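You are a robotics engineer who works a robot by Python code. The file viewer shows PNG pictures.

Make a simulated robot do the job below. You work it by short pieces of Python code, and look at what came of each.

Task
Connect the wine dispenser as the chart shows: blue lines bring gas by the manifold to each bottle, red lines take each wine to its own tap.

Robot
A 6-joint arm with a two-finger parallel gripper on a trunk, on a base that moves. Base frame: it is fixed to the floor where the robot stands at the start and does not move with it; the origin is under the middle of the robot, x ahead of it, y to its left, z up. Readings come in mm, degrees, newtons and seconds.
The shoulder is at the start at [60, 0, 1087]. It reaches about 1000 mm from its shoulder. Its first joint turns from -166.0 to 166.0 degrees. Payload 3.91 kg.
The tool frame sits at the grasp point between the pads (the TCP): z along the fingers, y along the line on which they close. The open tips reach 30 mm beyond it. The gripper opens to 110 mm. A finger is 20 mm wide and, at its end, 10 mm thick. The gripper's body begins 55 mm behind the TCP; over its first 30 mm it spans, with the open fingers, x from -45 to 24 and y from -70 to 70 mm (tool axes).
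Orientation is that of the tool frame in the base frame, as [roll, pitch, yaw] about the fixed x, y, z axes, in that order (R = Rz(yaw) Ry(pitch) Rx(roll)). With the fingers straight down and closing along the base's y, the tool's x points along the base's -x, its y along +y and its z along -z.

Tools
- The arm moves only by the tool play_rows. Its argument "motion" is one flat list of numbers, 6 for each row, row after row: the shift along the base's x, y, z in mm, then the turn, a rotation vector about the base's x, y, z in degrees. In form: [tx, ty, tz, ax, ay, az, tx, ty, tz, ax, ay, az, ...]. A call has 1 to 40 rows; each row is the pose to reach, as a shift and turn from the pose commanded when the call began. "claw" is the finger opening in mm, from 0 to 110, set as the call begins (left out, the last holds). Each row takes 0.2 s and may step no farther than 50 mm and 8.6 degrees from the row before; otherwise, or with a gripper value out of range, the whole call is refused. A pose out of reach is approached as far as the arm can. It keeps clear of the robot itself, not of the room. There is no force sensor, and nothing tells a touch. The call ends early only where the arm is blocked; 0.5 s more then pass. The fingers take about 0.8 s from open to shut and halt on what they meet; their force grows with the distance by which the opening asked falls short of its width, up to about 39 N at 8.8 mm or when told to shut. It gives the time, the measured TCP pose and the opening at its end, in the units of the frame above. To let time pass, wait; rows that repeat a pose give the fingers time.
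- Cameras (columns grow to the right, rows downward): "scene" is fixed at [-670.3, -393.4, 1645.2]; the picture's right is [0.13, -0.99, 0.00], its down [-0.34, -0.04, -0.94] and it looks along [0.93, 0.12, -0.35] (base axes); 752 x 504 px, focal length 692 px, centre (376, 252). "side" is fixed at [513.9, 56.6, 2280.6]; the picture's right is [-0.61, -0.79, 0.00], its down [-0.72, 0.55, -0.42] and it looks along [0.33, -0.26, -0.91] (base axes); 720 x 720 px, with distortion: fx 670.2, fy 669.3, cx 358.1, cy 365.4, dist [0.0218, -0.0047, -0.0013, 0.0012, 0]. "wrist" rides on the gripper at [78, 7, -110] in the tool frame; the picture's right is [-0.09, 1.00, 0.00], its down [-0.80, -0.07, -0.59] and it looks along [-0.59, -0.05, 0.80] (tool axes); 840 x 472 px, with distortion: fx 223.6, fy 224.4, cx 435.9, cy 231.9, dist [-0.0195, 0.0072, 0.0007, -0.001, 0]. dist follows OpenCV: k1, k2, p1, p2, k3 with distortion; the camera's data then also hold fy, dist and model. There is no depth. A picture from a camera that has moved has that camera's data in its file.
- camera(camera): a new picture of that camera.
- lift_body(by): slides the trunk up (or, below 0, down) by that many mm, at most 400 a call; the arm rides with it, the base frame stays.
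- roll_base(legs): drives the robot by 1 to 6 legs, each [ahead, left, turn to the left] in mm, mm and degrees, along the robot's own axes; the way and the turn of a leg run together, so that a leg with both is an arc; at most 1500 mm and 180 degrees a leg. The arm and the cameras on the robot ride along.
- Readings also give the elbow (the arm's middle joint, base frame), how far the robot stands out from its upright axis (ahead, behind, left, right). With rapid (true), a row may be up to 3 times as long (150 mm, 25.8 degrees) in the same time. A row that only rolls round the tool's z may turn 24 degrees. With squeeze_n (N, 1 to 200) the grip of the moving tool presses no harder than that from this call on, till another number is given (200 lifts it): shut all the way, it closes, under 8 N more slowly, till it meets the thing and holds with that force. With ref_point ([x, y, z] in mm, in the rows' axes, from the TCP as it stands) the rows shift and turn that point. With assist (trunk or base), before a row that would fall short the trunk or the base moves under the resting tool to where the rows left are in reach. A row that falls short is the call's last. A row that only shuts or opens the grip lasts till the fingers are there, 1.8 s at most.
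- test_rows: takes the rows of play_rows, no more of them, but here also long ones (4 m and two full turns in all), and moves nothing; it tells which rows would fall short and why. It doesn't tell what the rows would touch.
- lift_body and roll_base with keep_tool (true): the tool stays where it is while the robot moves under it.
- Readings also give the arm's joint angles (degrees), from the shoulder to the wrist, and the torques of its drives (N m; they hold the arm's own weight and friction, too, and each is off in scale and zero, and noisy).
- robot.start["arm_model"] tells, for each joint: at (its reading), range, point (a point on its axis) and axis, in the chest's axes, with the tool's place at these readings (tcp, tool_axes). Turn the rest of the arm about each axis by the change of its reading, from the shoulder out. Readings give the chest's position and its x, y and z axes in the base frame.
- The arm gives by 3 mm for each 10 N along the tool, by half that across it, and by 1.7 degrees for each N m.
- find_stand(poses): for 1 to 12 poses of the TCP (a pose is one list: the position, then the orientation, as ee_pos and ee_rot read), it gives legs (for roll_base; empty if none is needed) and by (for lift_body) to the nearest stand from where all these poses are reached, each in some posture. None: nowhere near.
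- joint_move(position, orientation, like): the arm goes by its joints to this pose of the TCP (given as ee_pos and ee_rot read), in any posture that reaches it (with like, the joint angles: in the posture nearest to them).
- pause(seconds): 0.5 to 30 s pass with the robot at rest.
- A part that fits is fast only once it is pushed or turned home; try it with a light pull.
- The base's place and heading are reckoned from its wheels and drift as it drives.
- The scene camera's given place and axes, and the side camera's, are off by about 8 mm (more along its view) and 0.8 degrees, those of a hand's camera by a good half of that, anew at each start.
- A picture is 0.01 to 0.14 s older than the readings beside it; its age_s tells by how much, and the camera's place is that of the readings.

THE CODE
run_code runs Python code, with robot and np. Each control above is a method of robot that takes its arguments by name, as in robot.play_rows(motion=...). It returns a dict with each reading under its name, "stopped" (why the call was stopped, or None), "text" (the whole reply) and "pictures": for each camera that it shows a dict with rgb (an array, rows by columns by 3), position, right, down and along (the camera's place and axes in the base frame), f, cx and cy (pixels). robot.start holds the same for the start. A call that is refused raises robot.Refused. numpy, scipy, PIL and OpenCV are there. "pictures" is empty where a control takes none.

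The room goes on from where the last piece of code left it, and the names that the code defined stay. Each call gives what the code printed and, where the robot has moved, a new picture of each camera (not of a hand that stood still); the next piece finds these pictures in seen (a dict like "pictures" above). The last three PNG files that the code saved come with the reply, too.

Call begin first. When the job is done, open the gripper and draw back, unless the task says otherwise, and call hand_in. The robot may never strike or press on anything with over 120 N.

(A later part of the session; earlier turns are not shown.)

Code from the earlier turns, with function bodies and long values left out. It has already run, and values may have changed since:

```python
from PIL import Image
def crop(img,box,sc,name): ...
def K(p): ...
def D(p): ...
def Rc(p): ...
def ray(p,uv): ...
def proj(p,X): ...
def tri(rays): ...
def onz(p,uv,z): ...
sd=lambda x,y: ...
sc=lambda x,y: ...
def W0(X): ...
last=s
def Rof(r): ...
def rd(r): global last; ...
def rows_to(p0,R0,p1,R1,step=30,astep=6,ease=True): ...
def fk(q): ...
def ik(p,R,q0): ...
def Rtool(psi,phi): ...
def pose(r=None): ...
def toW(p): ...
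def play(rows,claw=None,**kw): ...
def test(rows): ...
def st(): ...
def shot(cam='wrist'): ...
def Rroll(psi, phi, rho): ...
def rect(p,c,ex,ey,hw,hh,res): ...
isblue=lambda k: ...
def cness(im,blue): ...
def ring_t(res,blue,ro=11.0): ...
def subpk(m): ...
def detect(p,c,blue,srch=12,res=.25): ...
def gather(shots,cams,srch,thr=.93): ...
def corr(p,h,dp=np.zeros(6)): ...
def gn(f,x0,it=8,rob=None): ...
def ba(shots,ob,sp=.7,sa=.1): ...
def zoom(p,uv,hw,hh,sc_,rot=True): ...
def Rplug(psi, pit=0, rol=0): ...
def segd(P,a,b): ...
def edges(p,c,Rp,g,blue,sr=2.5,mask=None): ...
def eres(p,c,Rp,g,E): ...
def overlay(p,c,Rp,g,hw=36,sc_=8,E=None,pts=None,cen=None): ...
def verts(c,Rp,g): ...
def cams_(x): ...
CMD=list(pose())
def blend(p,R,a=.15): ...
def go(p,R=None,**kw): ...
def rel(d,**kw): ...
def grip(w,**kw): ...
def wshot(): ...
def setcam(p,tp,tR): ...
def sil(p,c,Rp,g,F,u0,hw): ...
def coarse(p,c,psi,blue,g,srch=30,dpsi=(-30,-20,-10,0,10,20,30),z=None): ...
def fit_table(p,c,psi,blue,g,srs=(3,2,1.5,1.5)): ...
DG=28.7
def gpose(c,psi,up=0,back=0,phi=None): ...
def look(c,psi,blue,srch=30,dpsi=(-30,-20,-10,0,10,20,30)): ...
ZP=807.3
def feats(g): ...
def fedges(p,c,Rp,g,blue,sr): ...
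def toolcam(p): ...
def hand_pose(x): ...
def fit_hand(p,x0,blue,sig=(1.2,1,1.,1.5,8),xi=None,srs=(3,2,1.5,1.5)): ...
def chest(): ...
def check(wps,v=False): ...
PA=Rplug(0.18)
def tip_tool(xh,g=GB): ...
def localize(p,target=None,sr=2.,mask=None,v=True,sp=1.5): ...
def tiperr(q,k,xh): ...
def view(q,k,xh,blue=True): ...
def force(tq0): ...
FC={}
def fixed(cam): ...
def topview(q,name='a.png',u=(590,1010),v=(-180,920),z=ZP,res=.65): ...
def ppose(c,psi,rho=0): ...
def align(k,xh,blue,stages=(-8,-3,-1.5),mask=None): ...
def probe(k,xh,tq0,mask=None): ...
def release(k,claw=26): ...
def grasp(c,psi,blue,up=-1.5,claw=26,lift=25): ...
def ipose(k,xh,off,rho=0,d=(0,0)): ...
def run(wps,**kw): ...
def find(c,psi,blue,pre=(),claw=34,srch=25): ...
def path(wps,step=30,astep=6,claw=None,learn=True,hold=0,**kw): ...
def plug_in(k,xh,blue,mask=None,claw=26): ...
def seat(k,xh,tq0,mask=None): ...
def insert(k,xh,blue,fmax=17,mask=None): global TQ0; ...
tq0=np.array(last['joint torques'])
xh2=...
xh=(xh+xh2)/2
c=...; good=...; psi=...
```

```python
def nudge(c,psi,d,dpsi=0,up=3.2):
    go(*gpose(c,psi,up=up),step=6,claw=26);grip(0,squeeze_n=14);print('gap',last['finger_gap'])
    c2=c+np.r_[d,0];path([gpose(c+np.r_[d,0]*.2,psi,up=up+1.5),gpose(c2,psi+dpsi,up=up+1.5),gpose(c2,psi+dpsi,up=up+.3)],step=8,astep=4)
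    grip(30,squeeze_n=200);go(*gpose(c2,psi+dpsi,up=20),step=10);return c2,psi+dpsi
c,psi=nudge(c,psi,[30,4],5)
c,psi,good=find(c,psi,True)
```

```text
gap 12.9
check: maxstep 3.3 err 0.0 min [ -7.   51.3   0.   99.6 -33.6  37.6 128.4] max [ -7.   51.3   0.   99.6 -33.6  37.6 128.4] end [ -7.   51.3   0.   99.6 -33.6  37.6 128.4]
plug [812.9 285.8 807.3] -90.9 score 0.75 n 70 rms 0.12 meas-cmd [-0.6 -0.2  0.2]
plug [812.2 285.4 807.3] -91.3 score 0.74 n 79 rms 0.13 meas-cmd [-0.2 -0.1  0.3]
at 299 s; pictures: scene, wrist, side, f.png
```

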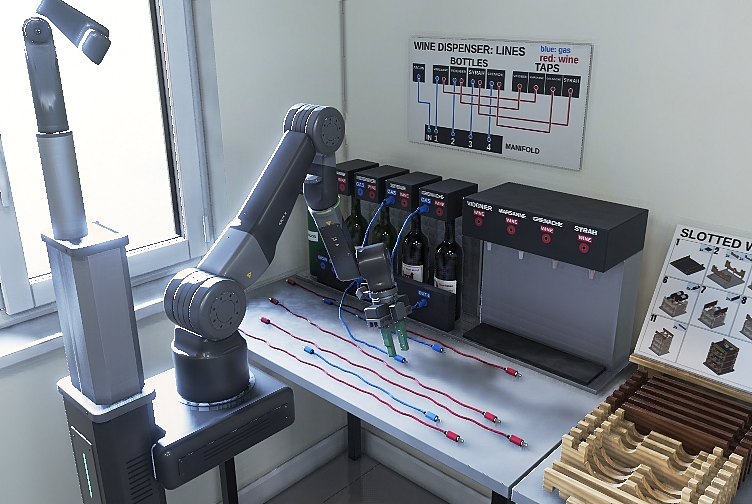

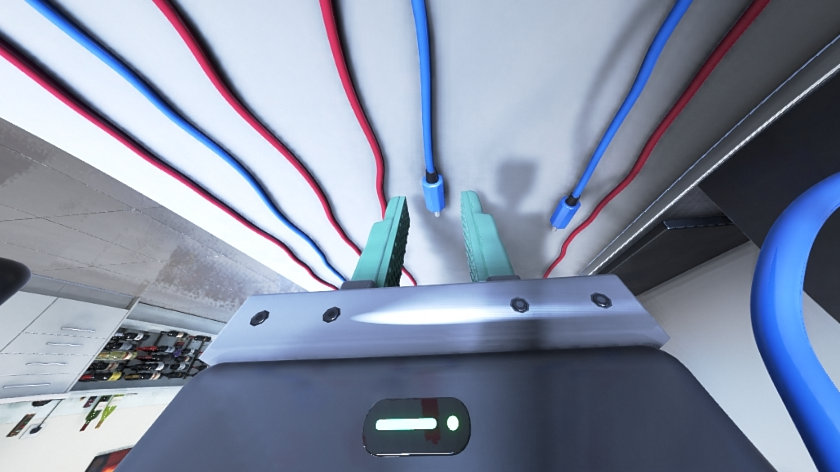

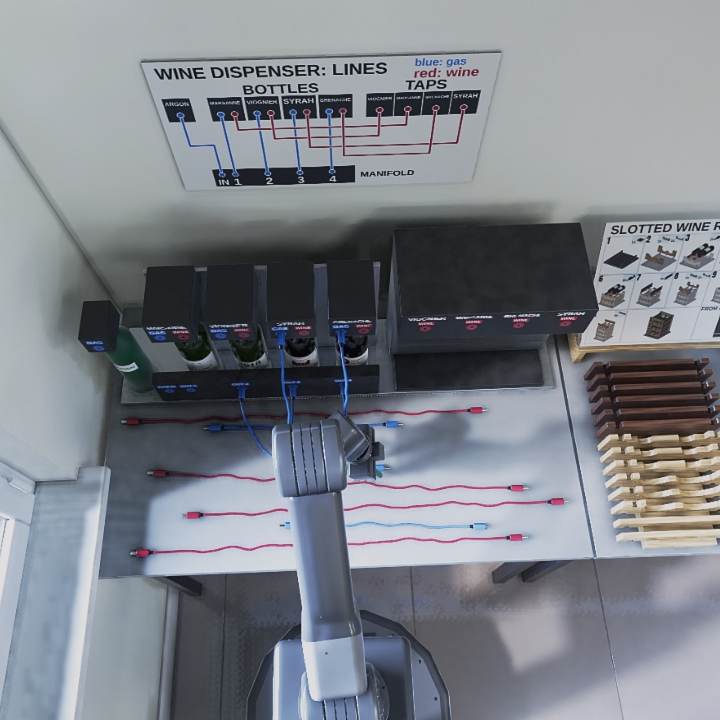

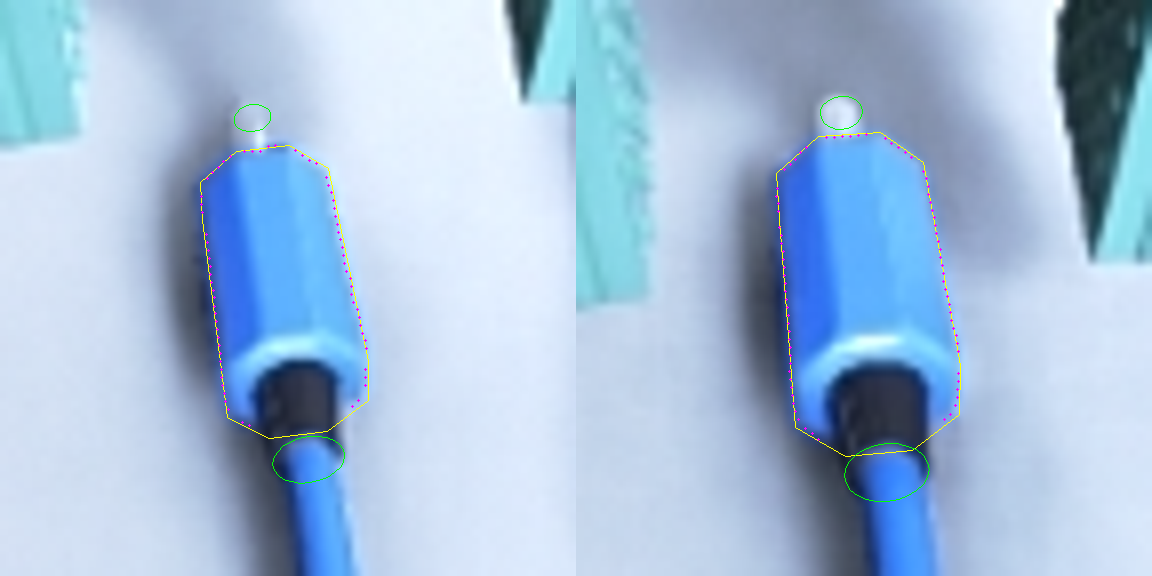

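```python
xh=grasp(c,psi,True)
run([ppose([775,340,860],-88),ppose([765,460,990],-55),ppose([810,570,1105],-10),ppose([880,587,1130],0),ipose('g2',xh,20)])
p=wshot();xh2,im=fit_hand(p,xh,True,sig=(.7,.5,.5,1,4));Image.fromarray(im).save('a.png')
def same(a,b): return np.linalg.norm(tip_tool(a)-tip_tool(b))<1.5
if same(xh,xh2):
    xh=(xh+xh2)/2;plug_in('g2',xh,True)
```

```text
hand [1.73, -0.51, 1.06, 0.81, 0.08] n 33 rms 0.21 {'f': -0.03, 't': -0.07, 'b': -0.2, 'c': -0.27}
gap 12.4
hand [1.39, -0.59, 0.66, -0.94, -0.49] n 33 rms 0.27 {'f': 0.04, 't': -0.14, 'b': -0.2, 'c': -0.16}
check: maxstep 6.7 err 0.0 min [-36.9  22.4   0.   66.3 -37.8  33.7  32.1] max [ -7.9  51.8   0.  109.6 -10.9  60.6 133.6] end [-29.2  35.5   0.   66.3 -10.9  60.6  32.1]
hand [1.88, -0.32, 0.95, -0.55, 0.73] n 31 rms 0.15 {'f': -0.05, 't': 0.0, 'b': -0.05, 'c': -0.11}
loc [0.64, -0.24, 0.46, 0.01, -0.04, -0.06] {'argon': (36, 0.09, 0.12), 'g1': (36, 0.07, 0.1), 'g2': (15, 0.03, 0.06), 'w1': (36, 0.15, 0.11), 'w2': (8, 0.03, 0.05), 'w3': (36, 0.11, 0.1)}
e [-19.5   0.7   0.2]
e [-7.4 -0.2  0.4]
e [-3.8 -0.5 -0.4]
loc [-0.42, -0.89, -0.16, -0.09, -0.04, -0.05] {'argon': (36, 0.11, 0.14), 'g1': (36, 0.09, 0.13), 'g2': (8, 0.02, 0.03), 'w1': (36, 0.09, 0.11), 'w2': (21, 0.05, 0.07), 'w3': (36, 0.12, 0.12), 'w4': (28, 0.08, 0.2)}
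e [-1.7  1.  -0.1]
e [-1.7 -0.6  0.8]
e [-1.2 -0.3 -0.2]
depth,force [(0.6, 0.0), (2.5, 2.3), (5.0, 2.3), (6.1, 3.4), (7.2, 7.0), (8.4, 10.3), (11.4, 7.7), (12.5, 10.7), (12.5, 15.6), (12.5, 19.5)] e [12.5 -0.4 -0.9] F [19.5 -1.4  2.9]
pull [12.5 -0.4 -0.8] [-2.5  1.5  0.3]
reseat [12.5 -0.4 -0.9] [16.8 -1.1  2.1]
g2 True
at 333 s; pictures: scene, wrist, side, a.png, al.png, in.png
```

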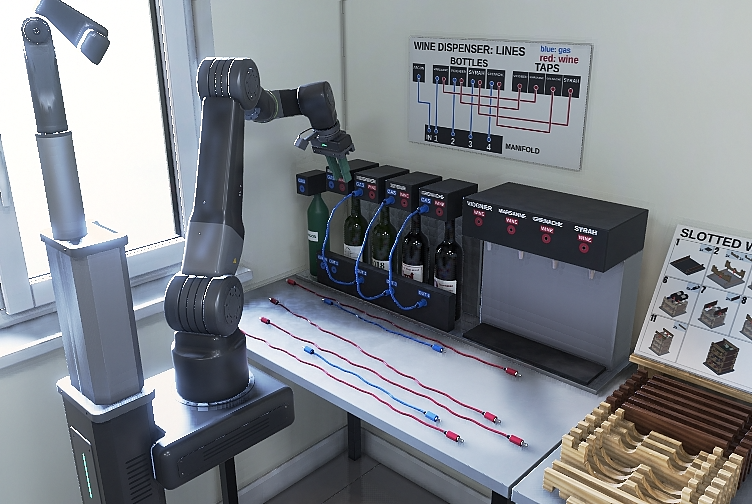

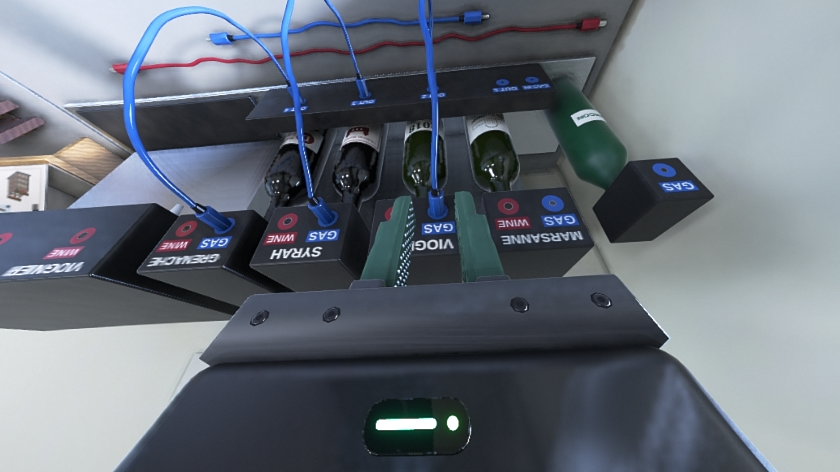

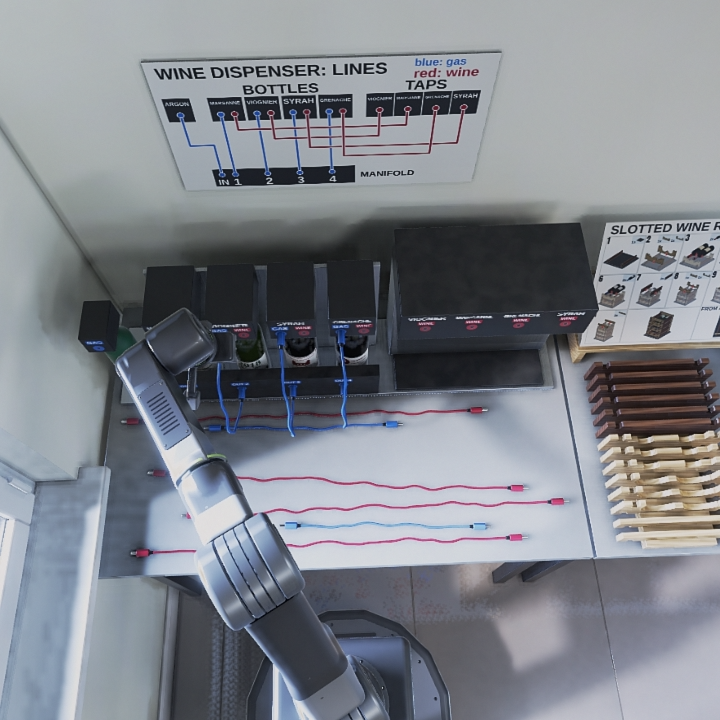

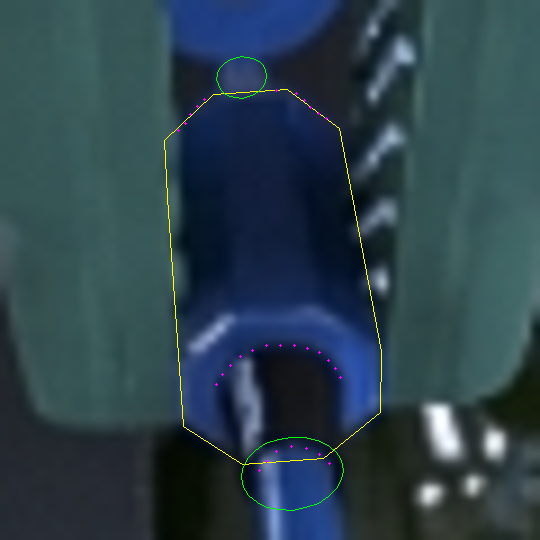

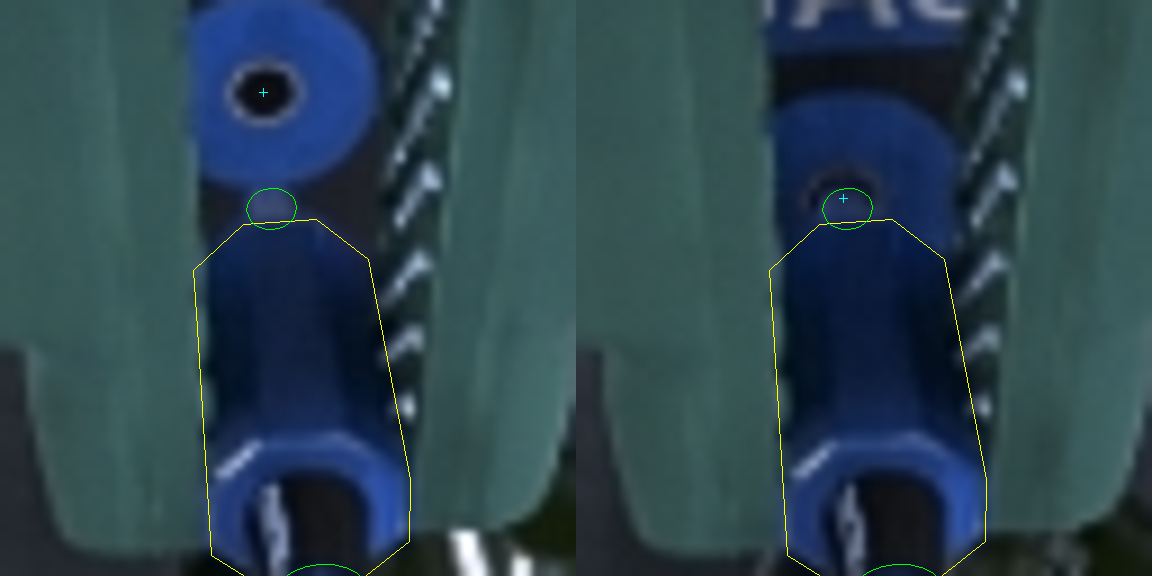

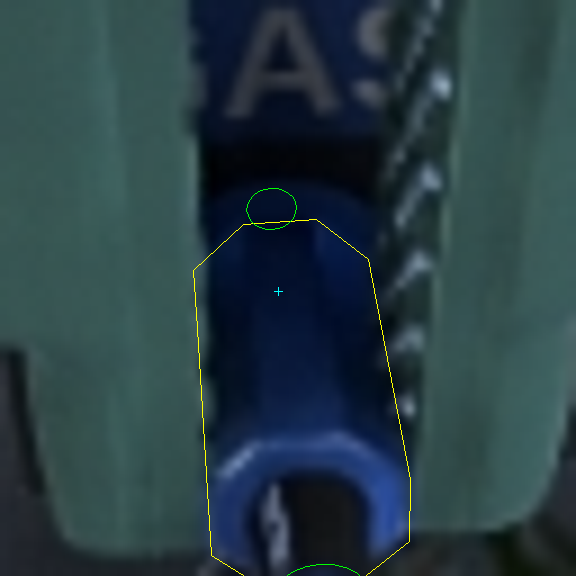

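```python
def rpose(c,psi,up,phi=80): # reversed grasp: camera on the pin side
    R=Rtool(psi+180,phi);return np.array([c[0],c[1],ZP])-R[:,2]*DG+[0,0,up],R
c=np.array([921.7,657.8,ZP]);psi=90
run([([800,640,1180],Rtool(-20,75)),([800,680,980],Rtool(-90,80)),([880,680,910],Rtool(-90,80)),rpose(c,psi,30)],claw=24)
c,psi,im,p=look(c,psi,True,10,(-5,0,5));Image.fromarray(im).save('f.png');st()
```

```text
check: maxstep 7.0 err 0.0 min [-44.   26.3   0.   56.2 -14.7  62.5  38.9] max [-32.4  67.3   0.   78.5  -8.1  70.  137.5] end [-35.2  67.3   0.   56.2  -9.3  62.5 129.6]
plug [921.9 658.3 807.3] 89.1 score 0.31 n 30 rms 0.05 meas-cmd [ 0.6 -1.3 -1.4]
p [922.1 661.1 863.6] z [ -0. -17. -98.] gap 23.5 q [-35.0, 67.3, 0.0, 56.3, -9.3, 62.6, 129.4] t 338.6
at 339 s; pictures: scene, wrist, side, f.png
```

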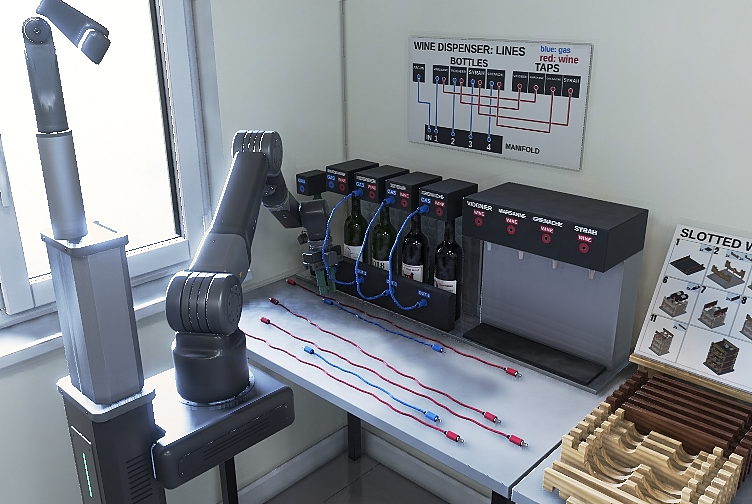

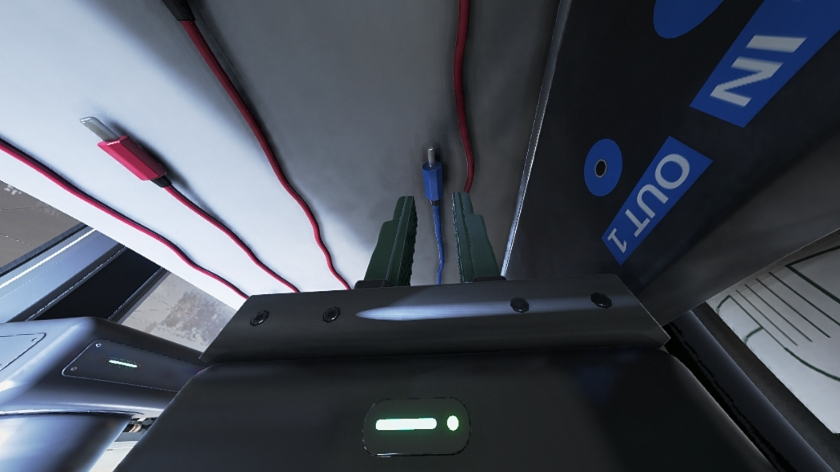

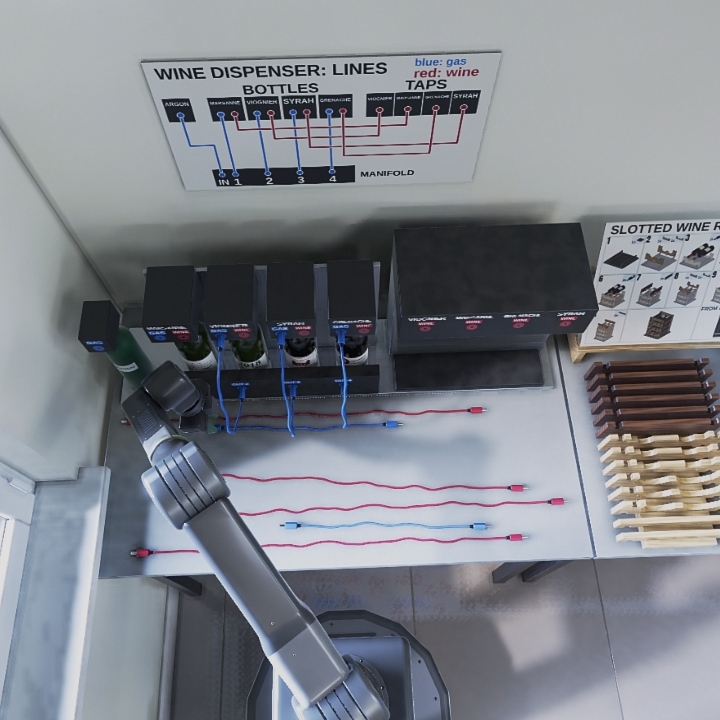

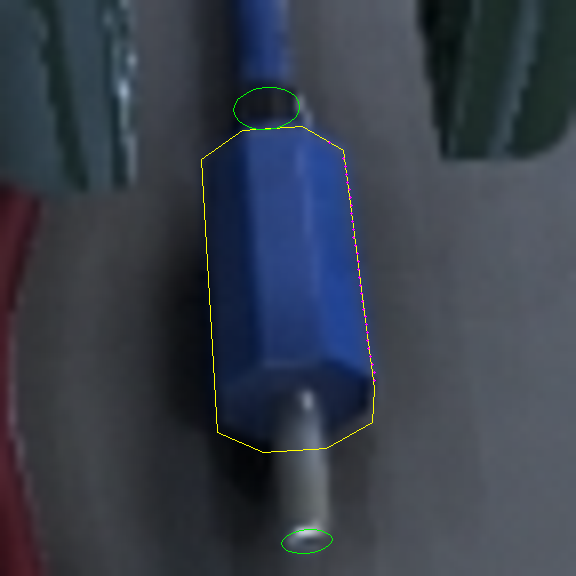

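```python
go(*rpose(c,90,1.0),step=8);grip(0);print('gap',last['finger_gap'])
run([rpose([915,660],90,14),rpose([810,660],97,14),rpose([763,640],97,14),rpose([763,640],97,1.5)],step=15)
grip(28);go(*rpose([763,640],97,60),step=15)
run([([760,620,1000],Rtool(-40,85)),([730,640,1020],Rtool(0,85))])
topview(fixed('side'))
```

```text
gap 12.5
check: maxstep 5.9 err 0.0 min [-43.9  56.3   0.   57.5 -12.6  40.2 130.4] max [-35.6  68.2   0.   88.8  -9.4  60.4 136.7] end [-43.9  57.8   0.   88.6 -12.6  40.2 136.7]
check: maxstep 6.7 err 0.0 min [-44.3  32.2   0.   89.4 -10.9  47.   46.9] max [-40.6  49.2   0.   95.   -4.6  50.7 128.8] end [-44.3  32.2   0.   95.   -4.6  49.3  46.9]
at 350 s; pictures: scene, wrist, side, a.png
```

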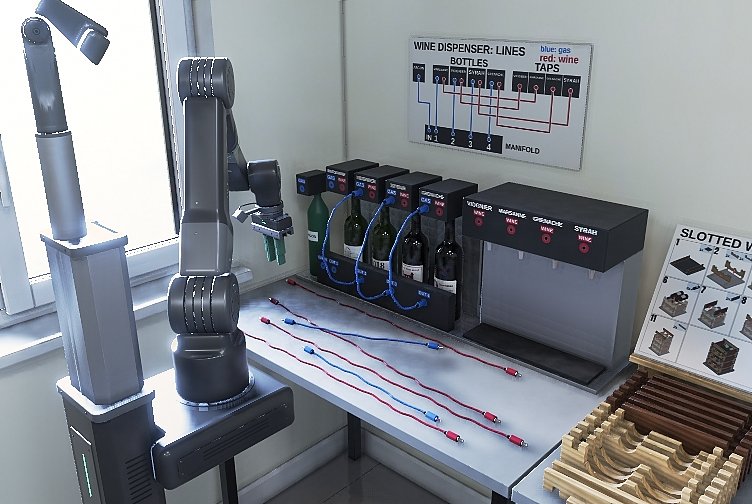

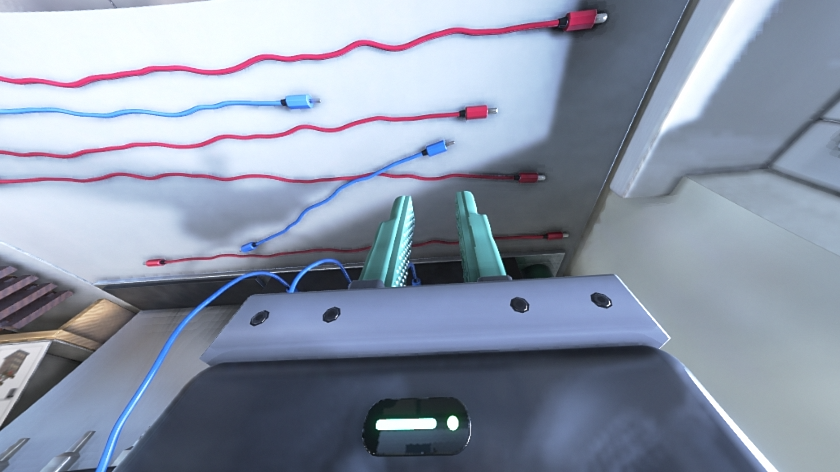

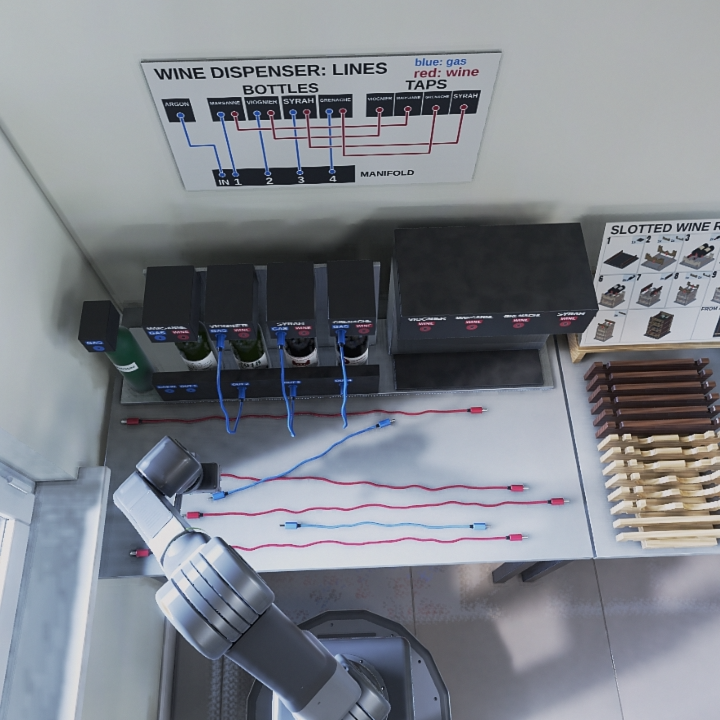

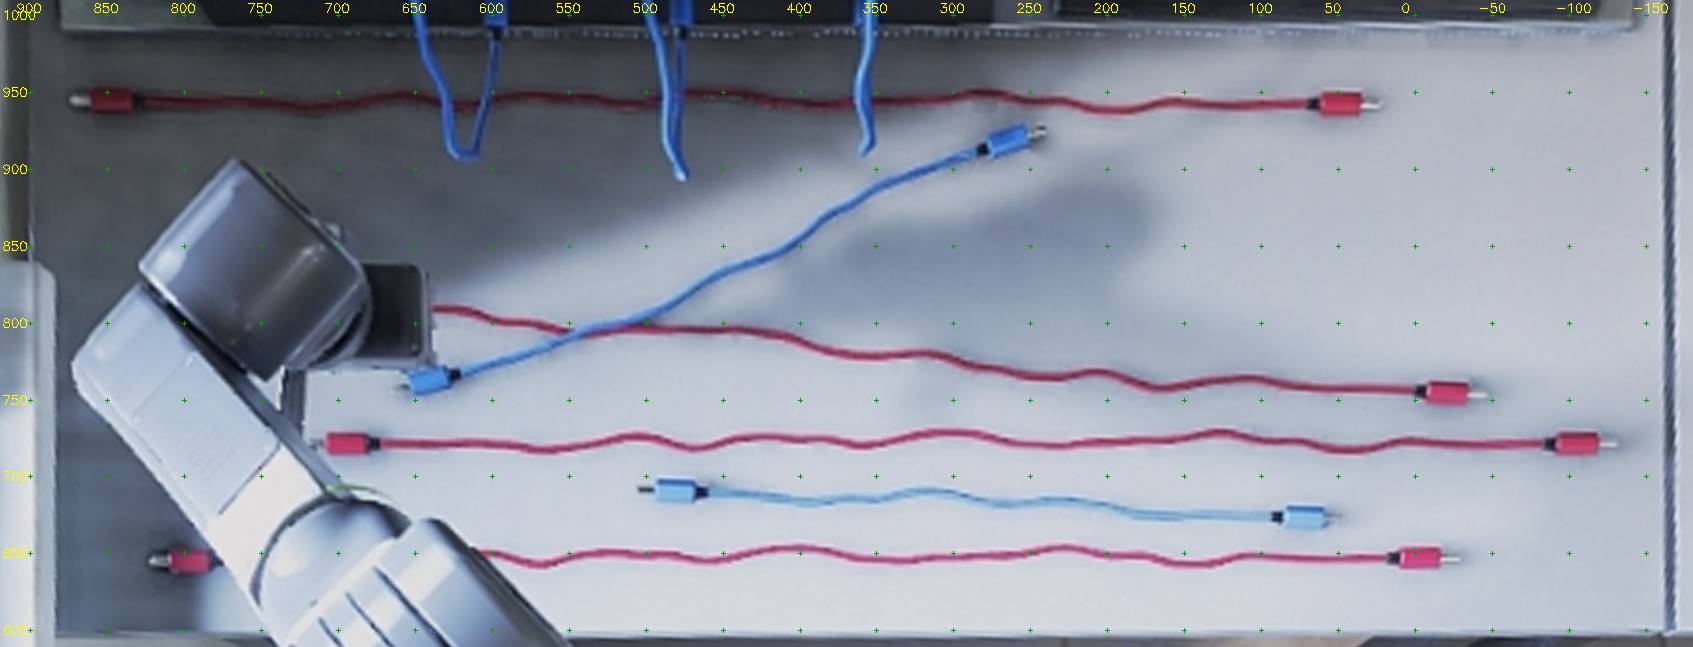

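```python
c=np.array([919,265,ZP])
run([([740,400,1000],Rtool(45,80)),([780,240,920],Rtool(95,72)),rpose([850,255],-82,25,70),rpose(c,-82,22,70)],claw=30)
c,psi,im,p=look(c,-70,True,10,(-5,0,5));Image.fromarray(im).save('f.png');st()
```

```text
check: maxstep 11.8 err 0.0 min [ -41.6   25.9    0.    62.2   -4.3   37.9 -127. ] max [ 16.9  63.9   0.  107.9  22.2  62.7  39.1] end [  12.1   63.9    0.    62.2   21.1   62.7 -121.6]
plug [919.  267.  807.3] -72.5 score 0.62 n 66 rms 0.14 meas-cmd [-0.2 -0.4  1.5]
p [920.4 255.2 858. ] z [ -5.  34. -94.] gap 30.0 q [12.1, 63.5, 0.0, 62.5, 21.0, 62.9, -121.2] t 356.5
at 356 s; pictures: scene, wrist, side, f.png
```

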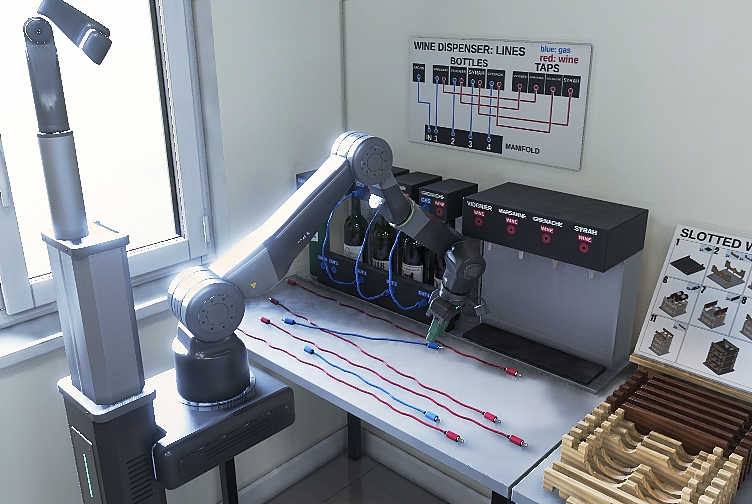

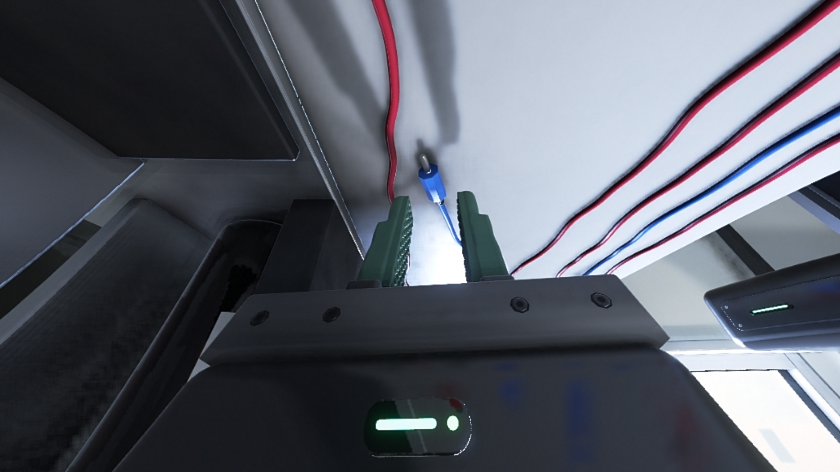

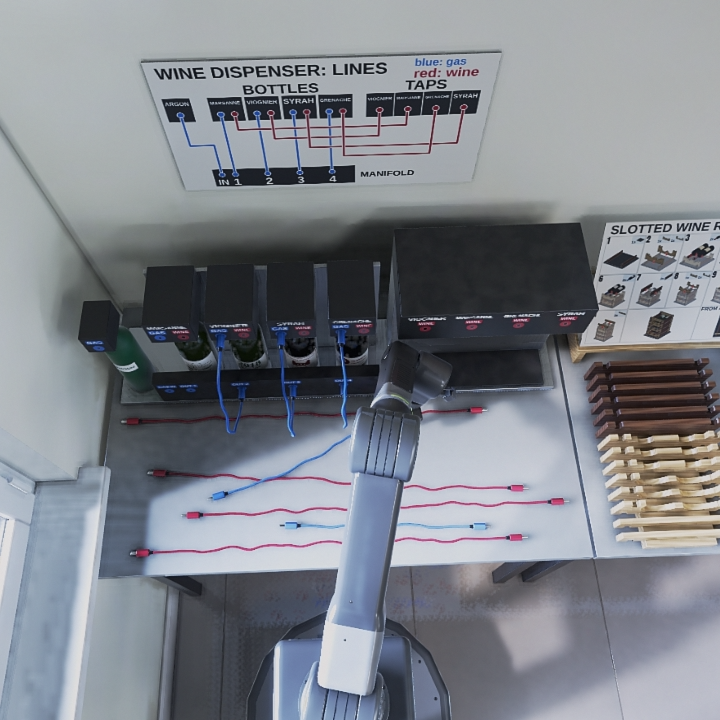

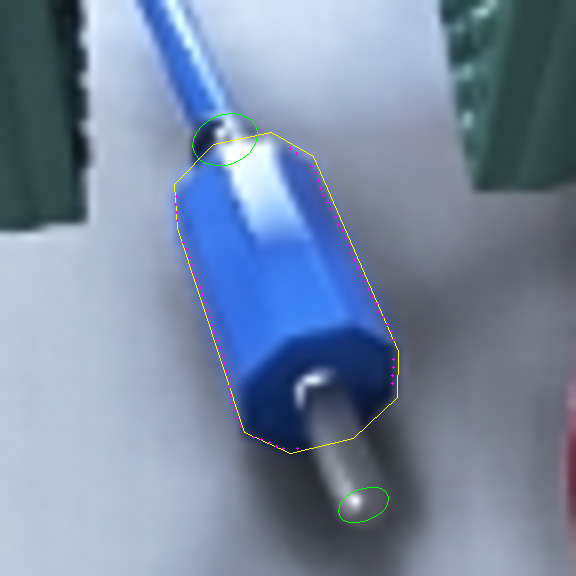

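```python
go(*rpose(c+[0,3,0],-80,1.5,70),step=8,claw=26);grip(0);print('gap',last['finger_gap'])
run([rpose([910,266],-80,14,70),rpose([820,245],-85,14,70),rpose([746,240],-88,14,70),rpose([746,240],-88,2,70)],step=15)
grip(24);go(*rpose([746,240],-88,60,70),step=15)
c,psi,good=find([763,641],101,True,[([760,400,930],Rtool(95,72))])
topview(fixed('side'))
```

```text
gap 12.6
check: maxstep 4.5 err 0.0 min [  11.9   53.2    0.    64.    21.    44.  -134.1] max [  20.5   63.9    0.    92.6   26.9   61.5 -123.9] end [  20.5   54.8    0.    92.3   26.9   44.  -134.1]
check: maxstep 4.1 err 0.0 min [ -29.2   40.3    0.    89.7   24.9   38.1 -127.6] max [ 16.6  50.2   0.   98.6  31.6  48.6 -96.9] end [-29.2  50.2   0.   89.7  31.6  38.1 -96.9]
plug [761.  643.3 807.3] 110.9 score 0.7 n 60 rms 0.17 meas-cmd [-0.9  0.  -0. ]
plug [762.1 642.3 807.3] 110.7 score 0.67 n 69 rms 0.16 meas-cmd [-0.3  0.2  0.1]
at 372 s; pictures: scene, wrist, side, f.png, a.png
```

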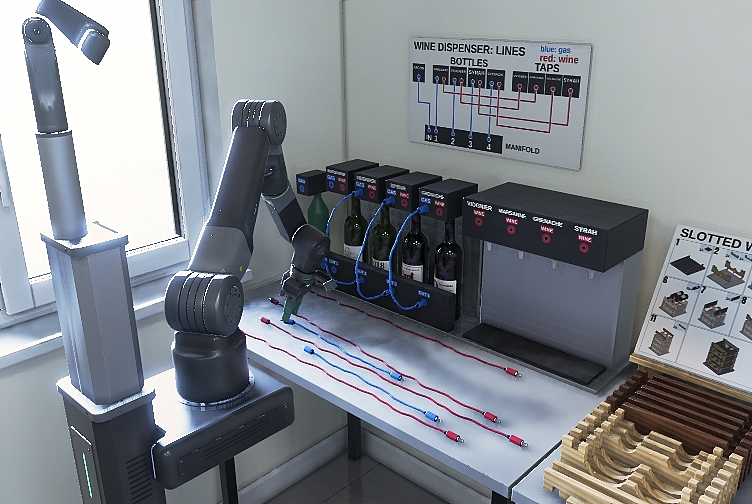

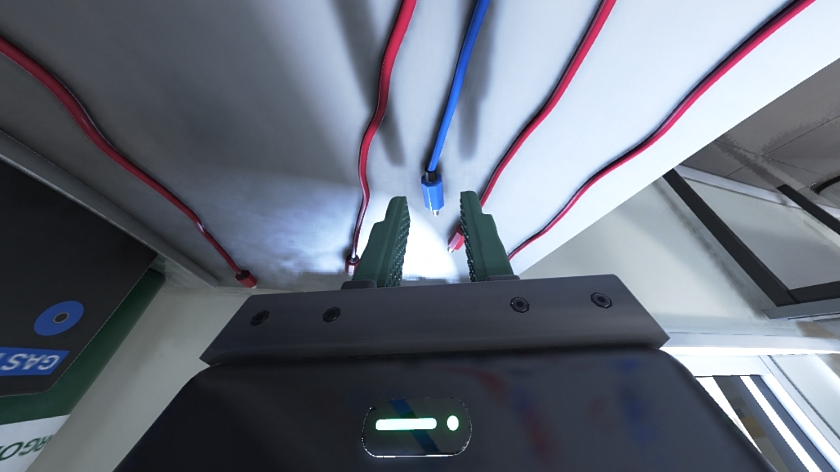

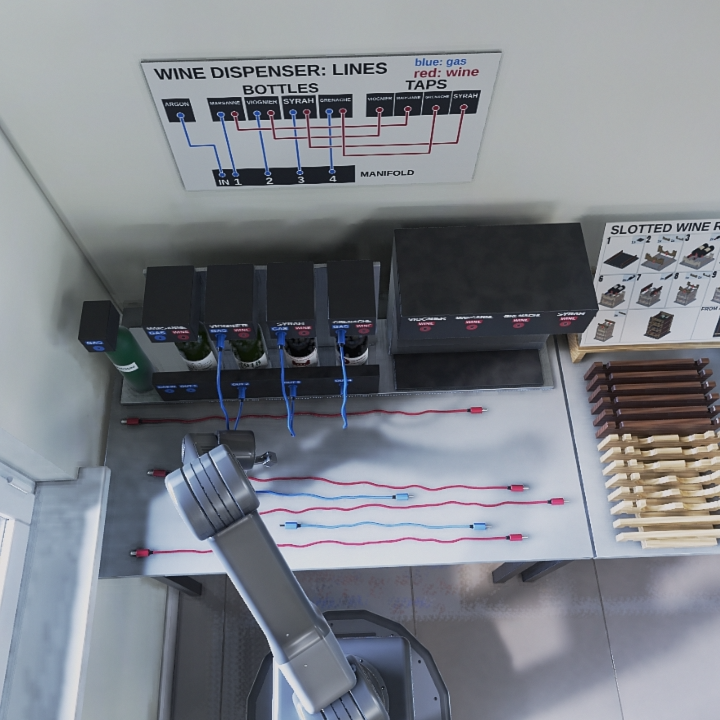

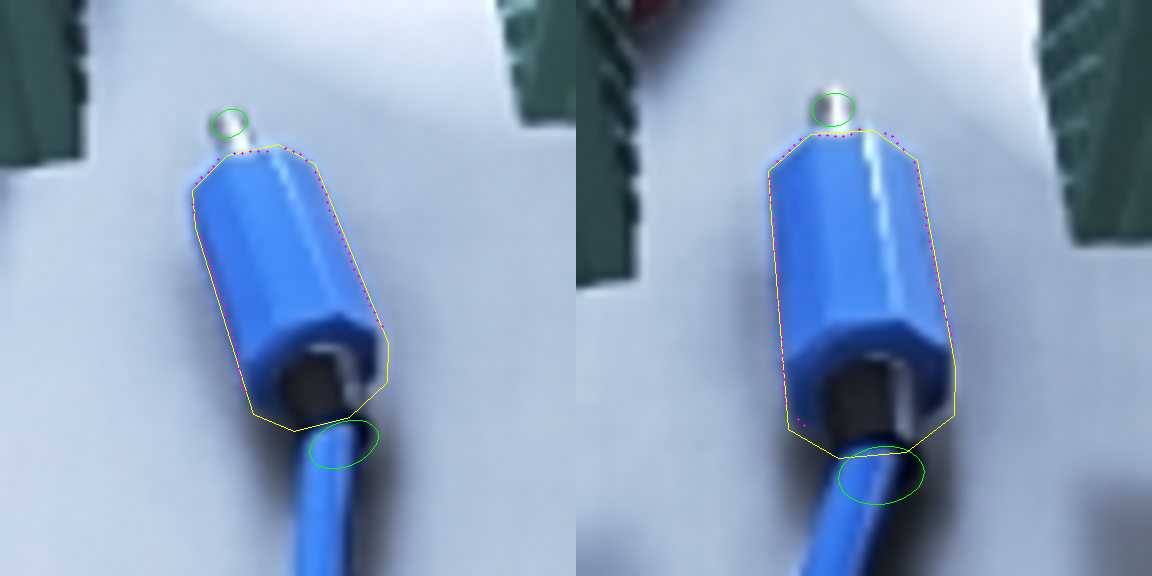

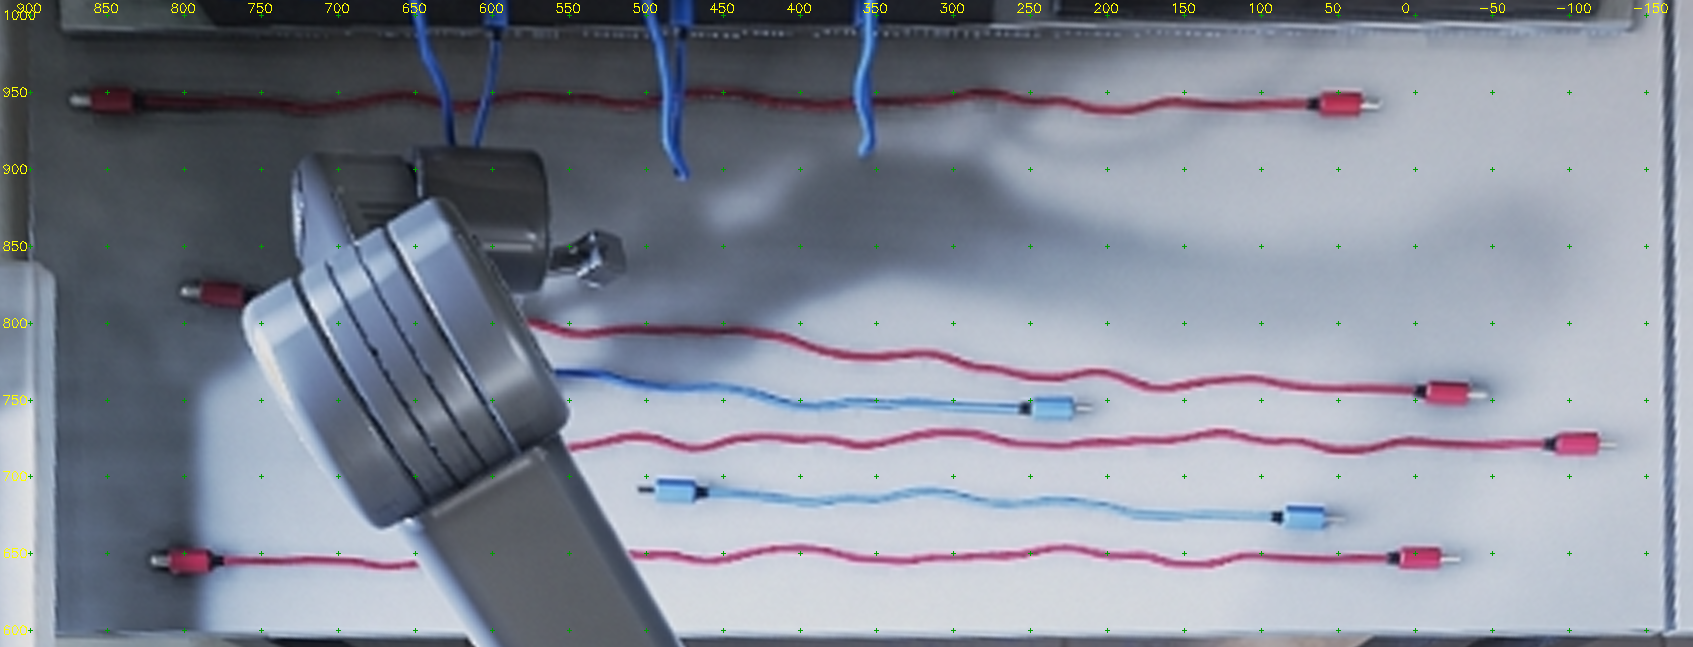

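```python
for n,uv in {'sill corner':(104,467),'sill at wall':(79,467),'reveal':(77,479),'frame':(36,481)}.items(): print(n,onz(FC['side'],uv,890))
xh=grasp(c,psi,True)
run([ppose([765,720,845],95),ppose([775,775,850],88),ppose([810,740,870],50),ppose([870,712,880],5),ipose('o1',xh,20)])
p=wshot();xh2,im=fit_hand(p,xh,True,sig=(.7,.5,.5,1,4));Image.fromarray(im).save('a.png')
if same(xh,xh2):
    xh=(xh+xh2)/2;plug_in('o1',xh,True)
```

```text
sill corner [812.3 869.1 890. ]
sill at wall [814.4 921.8 890. ]
reveal [788.4 922.4 890. ]
frame [ 787.5 1007.2  890. ]
hand [3.36, 0.15, 1.19, -1.5, 0.04] n 32 rms 0.39 {'f': -0.12, 't': 0.52, 'b': -0.18, 'c': -0.1}
gap 12.4
hand [3.27, 0.11, 1.05, -1.41, 1.01] n 29 rms 0.39 {'f': -0.09, 't': 0.48, 'b': -0.2, 'c': 0.11}
check: maxstep 10.1 err 0.0 min [-44.   51.5   0.   69.5 -25.4  21.8 -97.3] max [-32.9  59.9   0.   86.4  31.5  38.6  58.5] end [-38.2  59.9   0.   69.5 -19.9  36.5  51.6]
hand [3.13, -0.32, 1.17, 0.91, 2.02] n 30 rms 0.23 {'f': 0.03, 't': 0.11, 'b': 0.2, 'c': 0.24}
loc [-0.48, -0.82, 0.75, 0.06, -0.01, -0.04] {'in': (31, 0.06, 0.11), 'o1': (18, -0.01, 0.07)}
e [-21.6  -1.    2. ]
e [-6.8 -0.4 -1.5]
e [-3.8 -0.2  0.2]
loc [-0.89, -1.34, 0.54, 0.01, 0.01, -0.0] {'in': (36, 0.1, 0.11), 'o1': (8, -0.0, 0.12)}
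e [-1.2  0.1 -0.1]
depth,force [(1.4, 0.0), (2.8, 0.9), (5.6, 1.9), (7.2, 4.5), (7.9, 6.6), (8.7, 9.8), (11.9, 7.8), (12.5, 11.7), (12.6, 15.7), (12.5, 21.2)] e [12.5 -0.2  0.2] F [21.2 -1.5  3.4]
pull [12.6 -0.2  0.2] [-5.6  0.9  4.7]
reseat [12.9 -0.1 -0. ] [16.2 -1.3  3.8]
o1 True
at 403 s; pictures: scene, wrist, side, a.png, al.png, in.png
```

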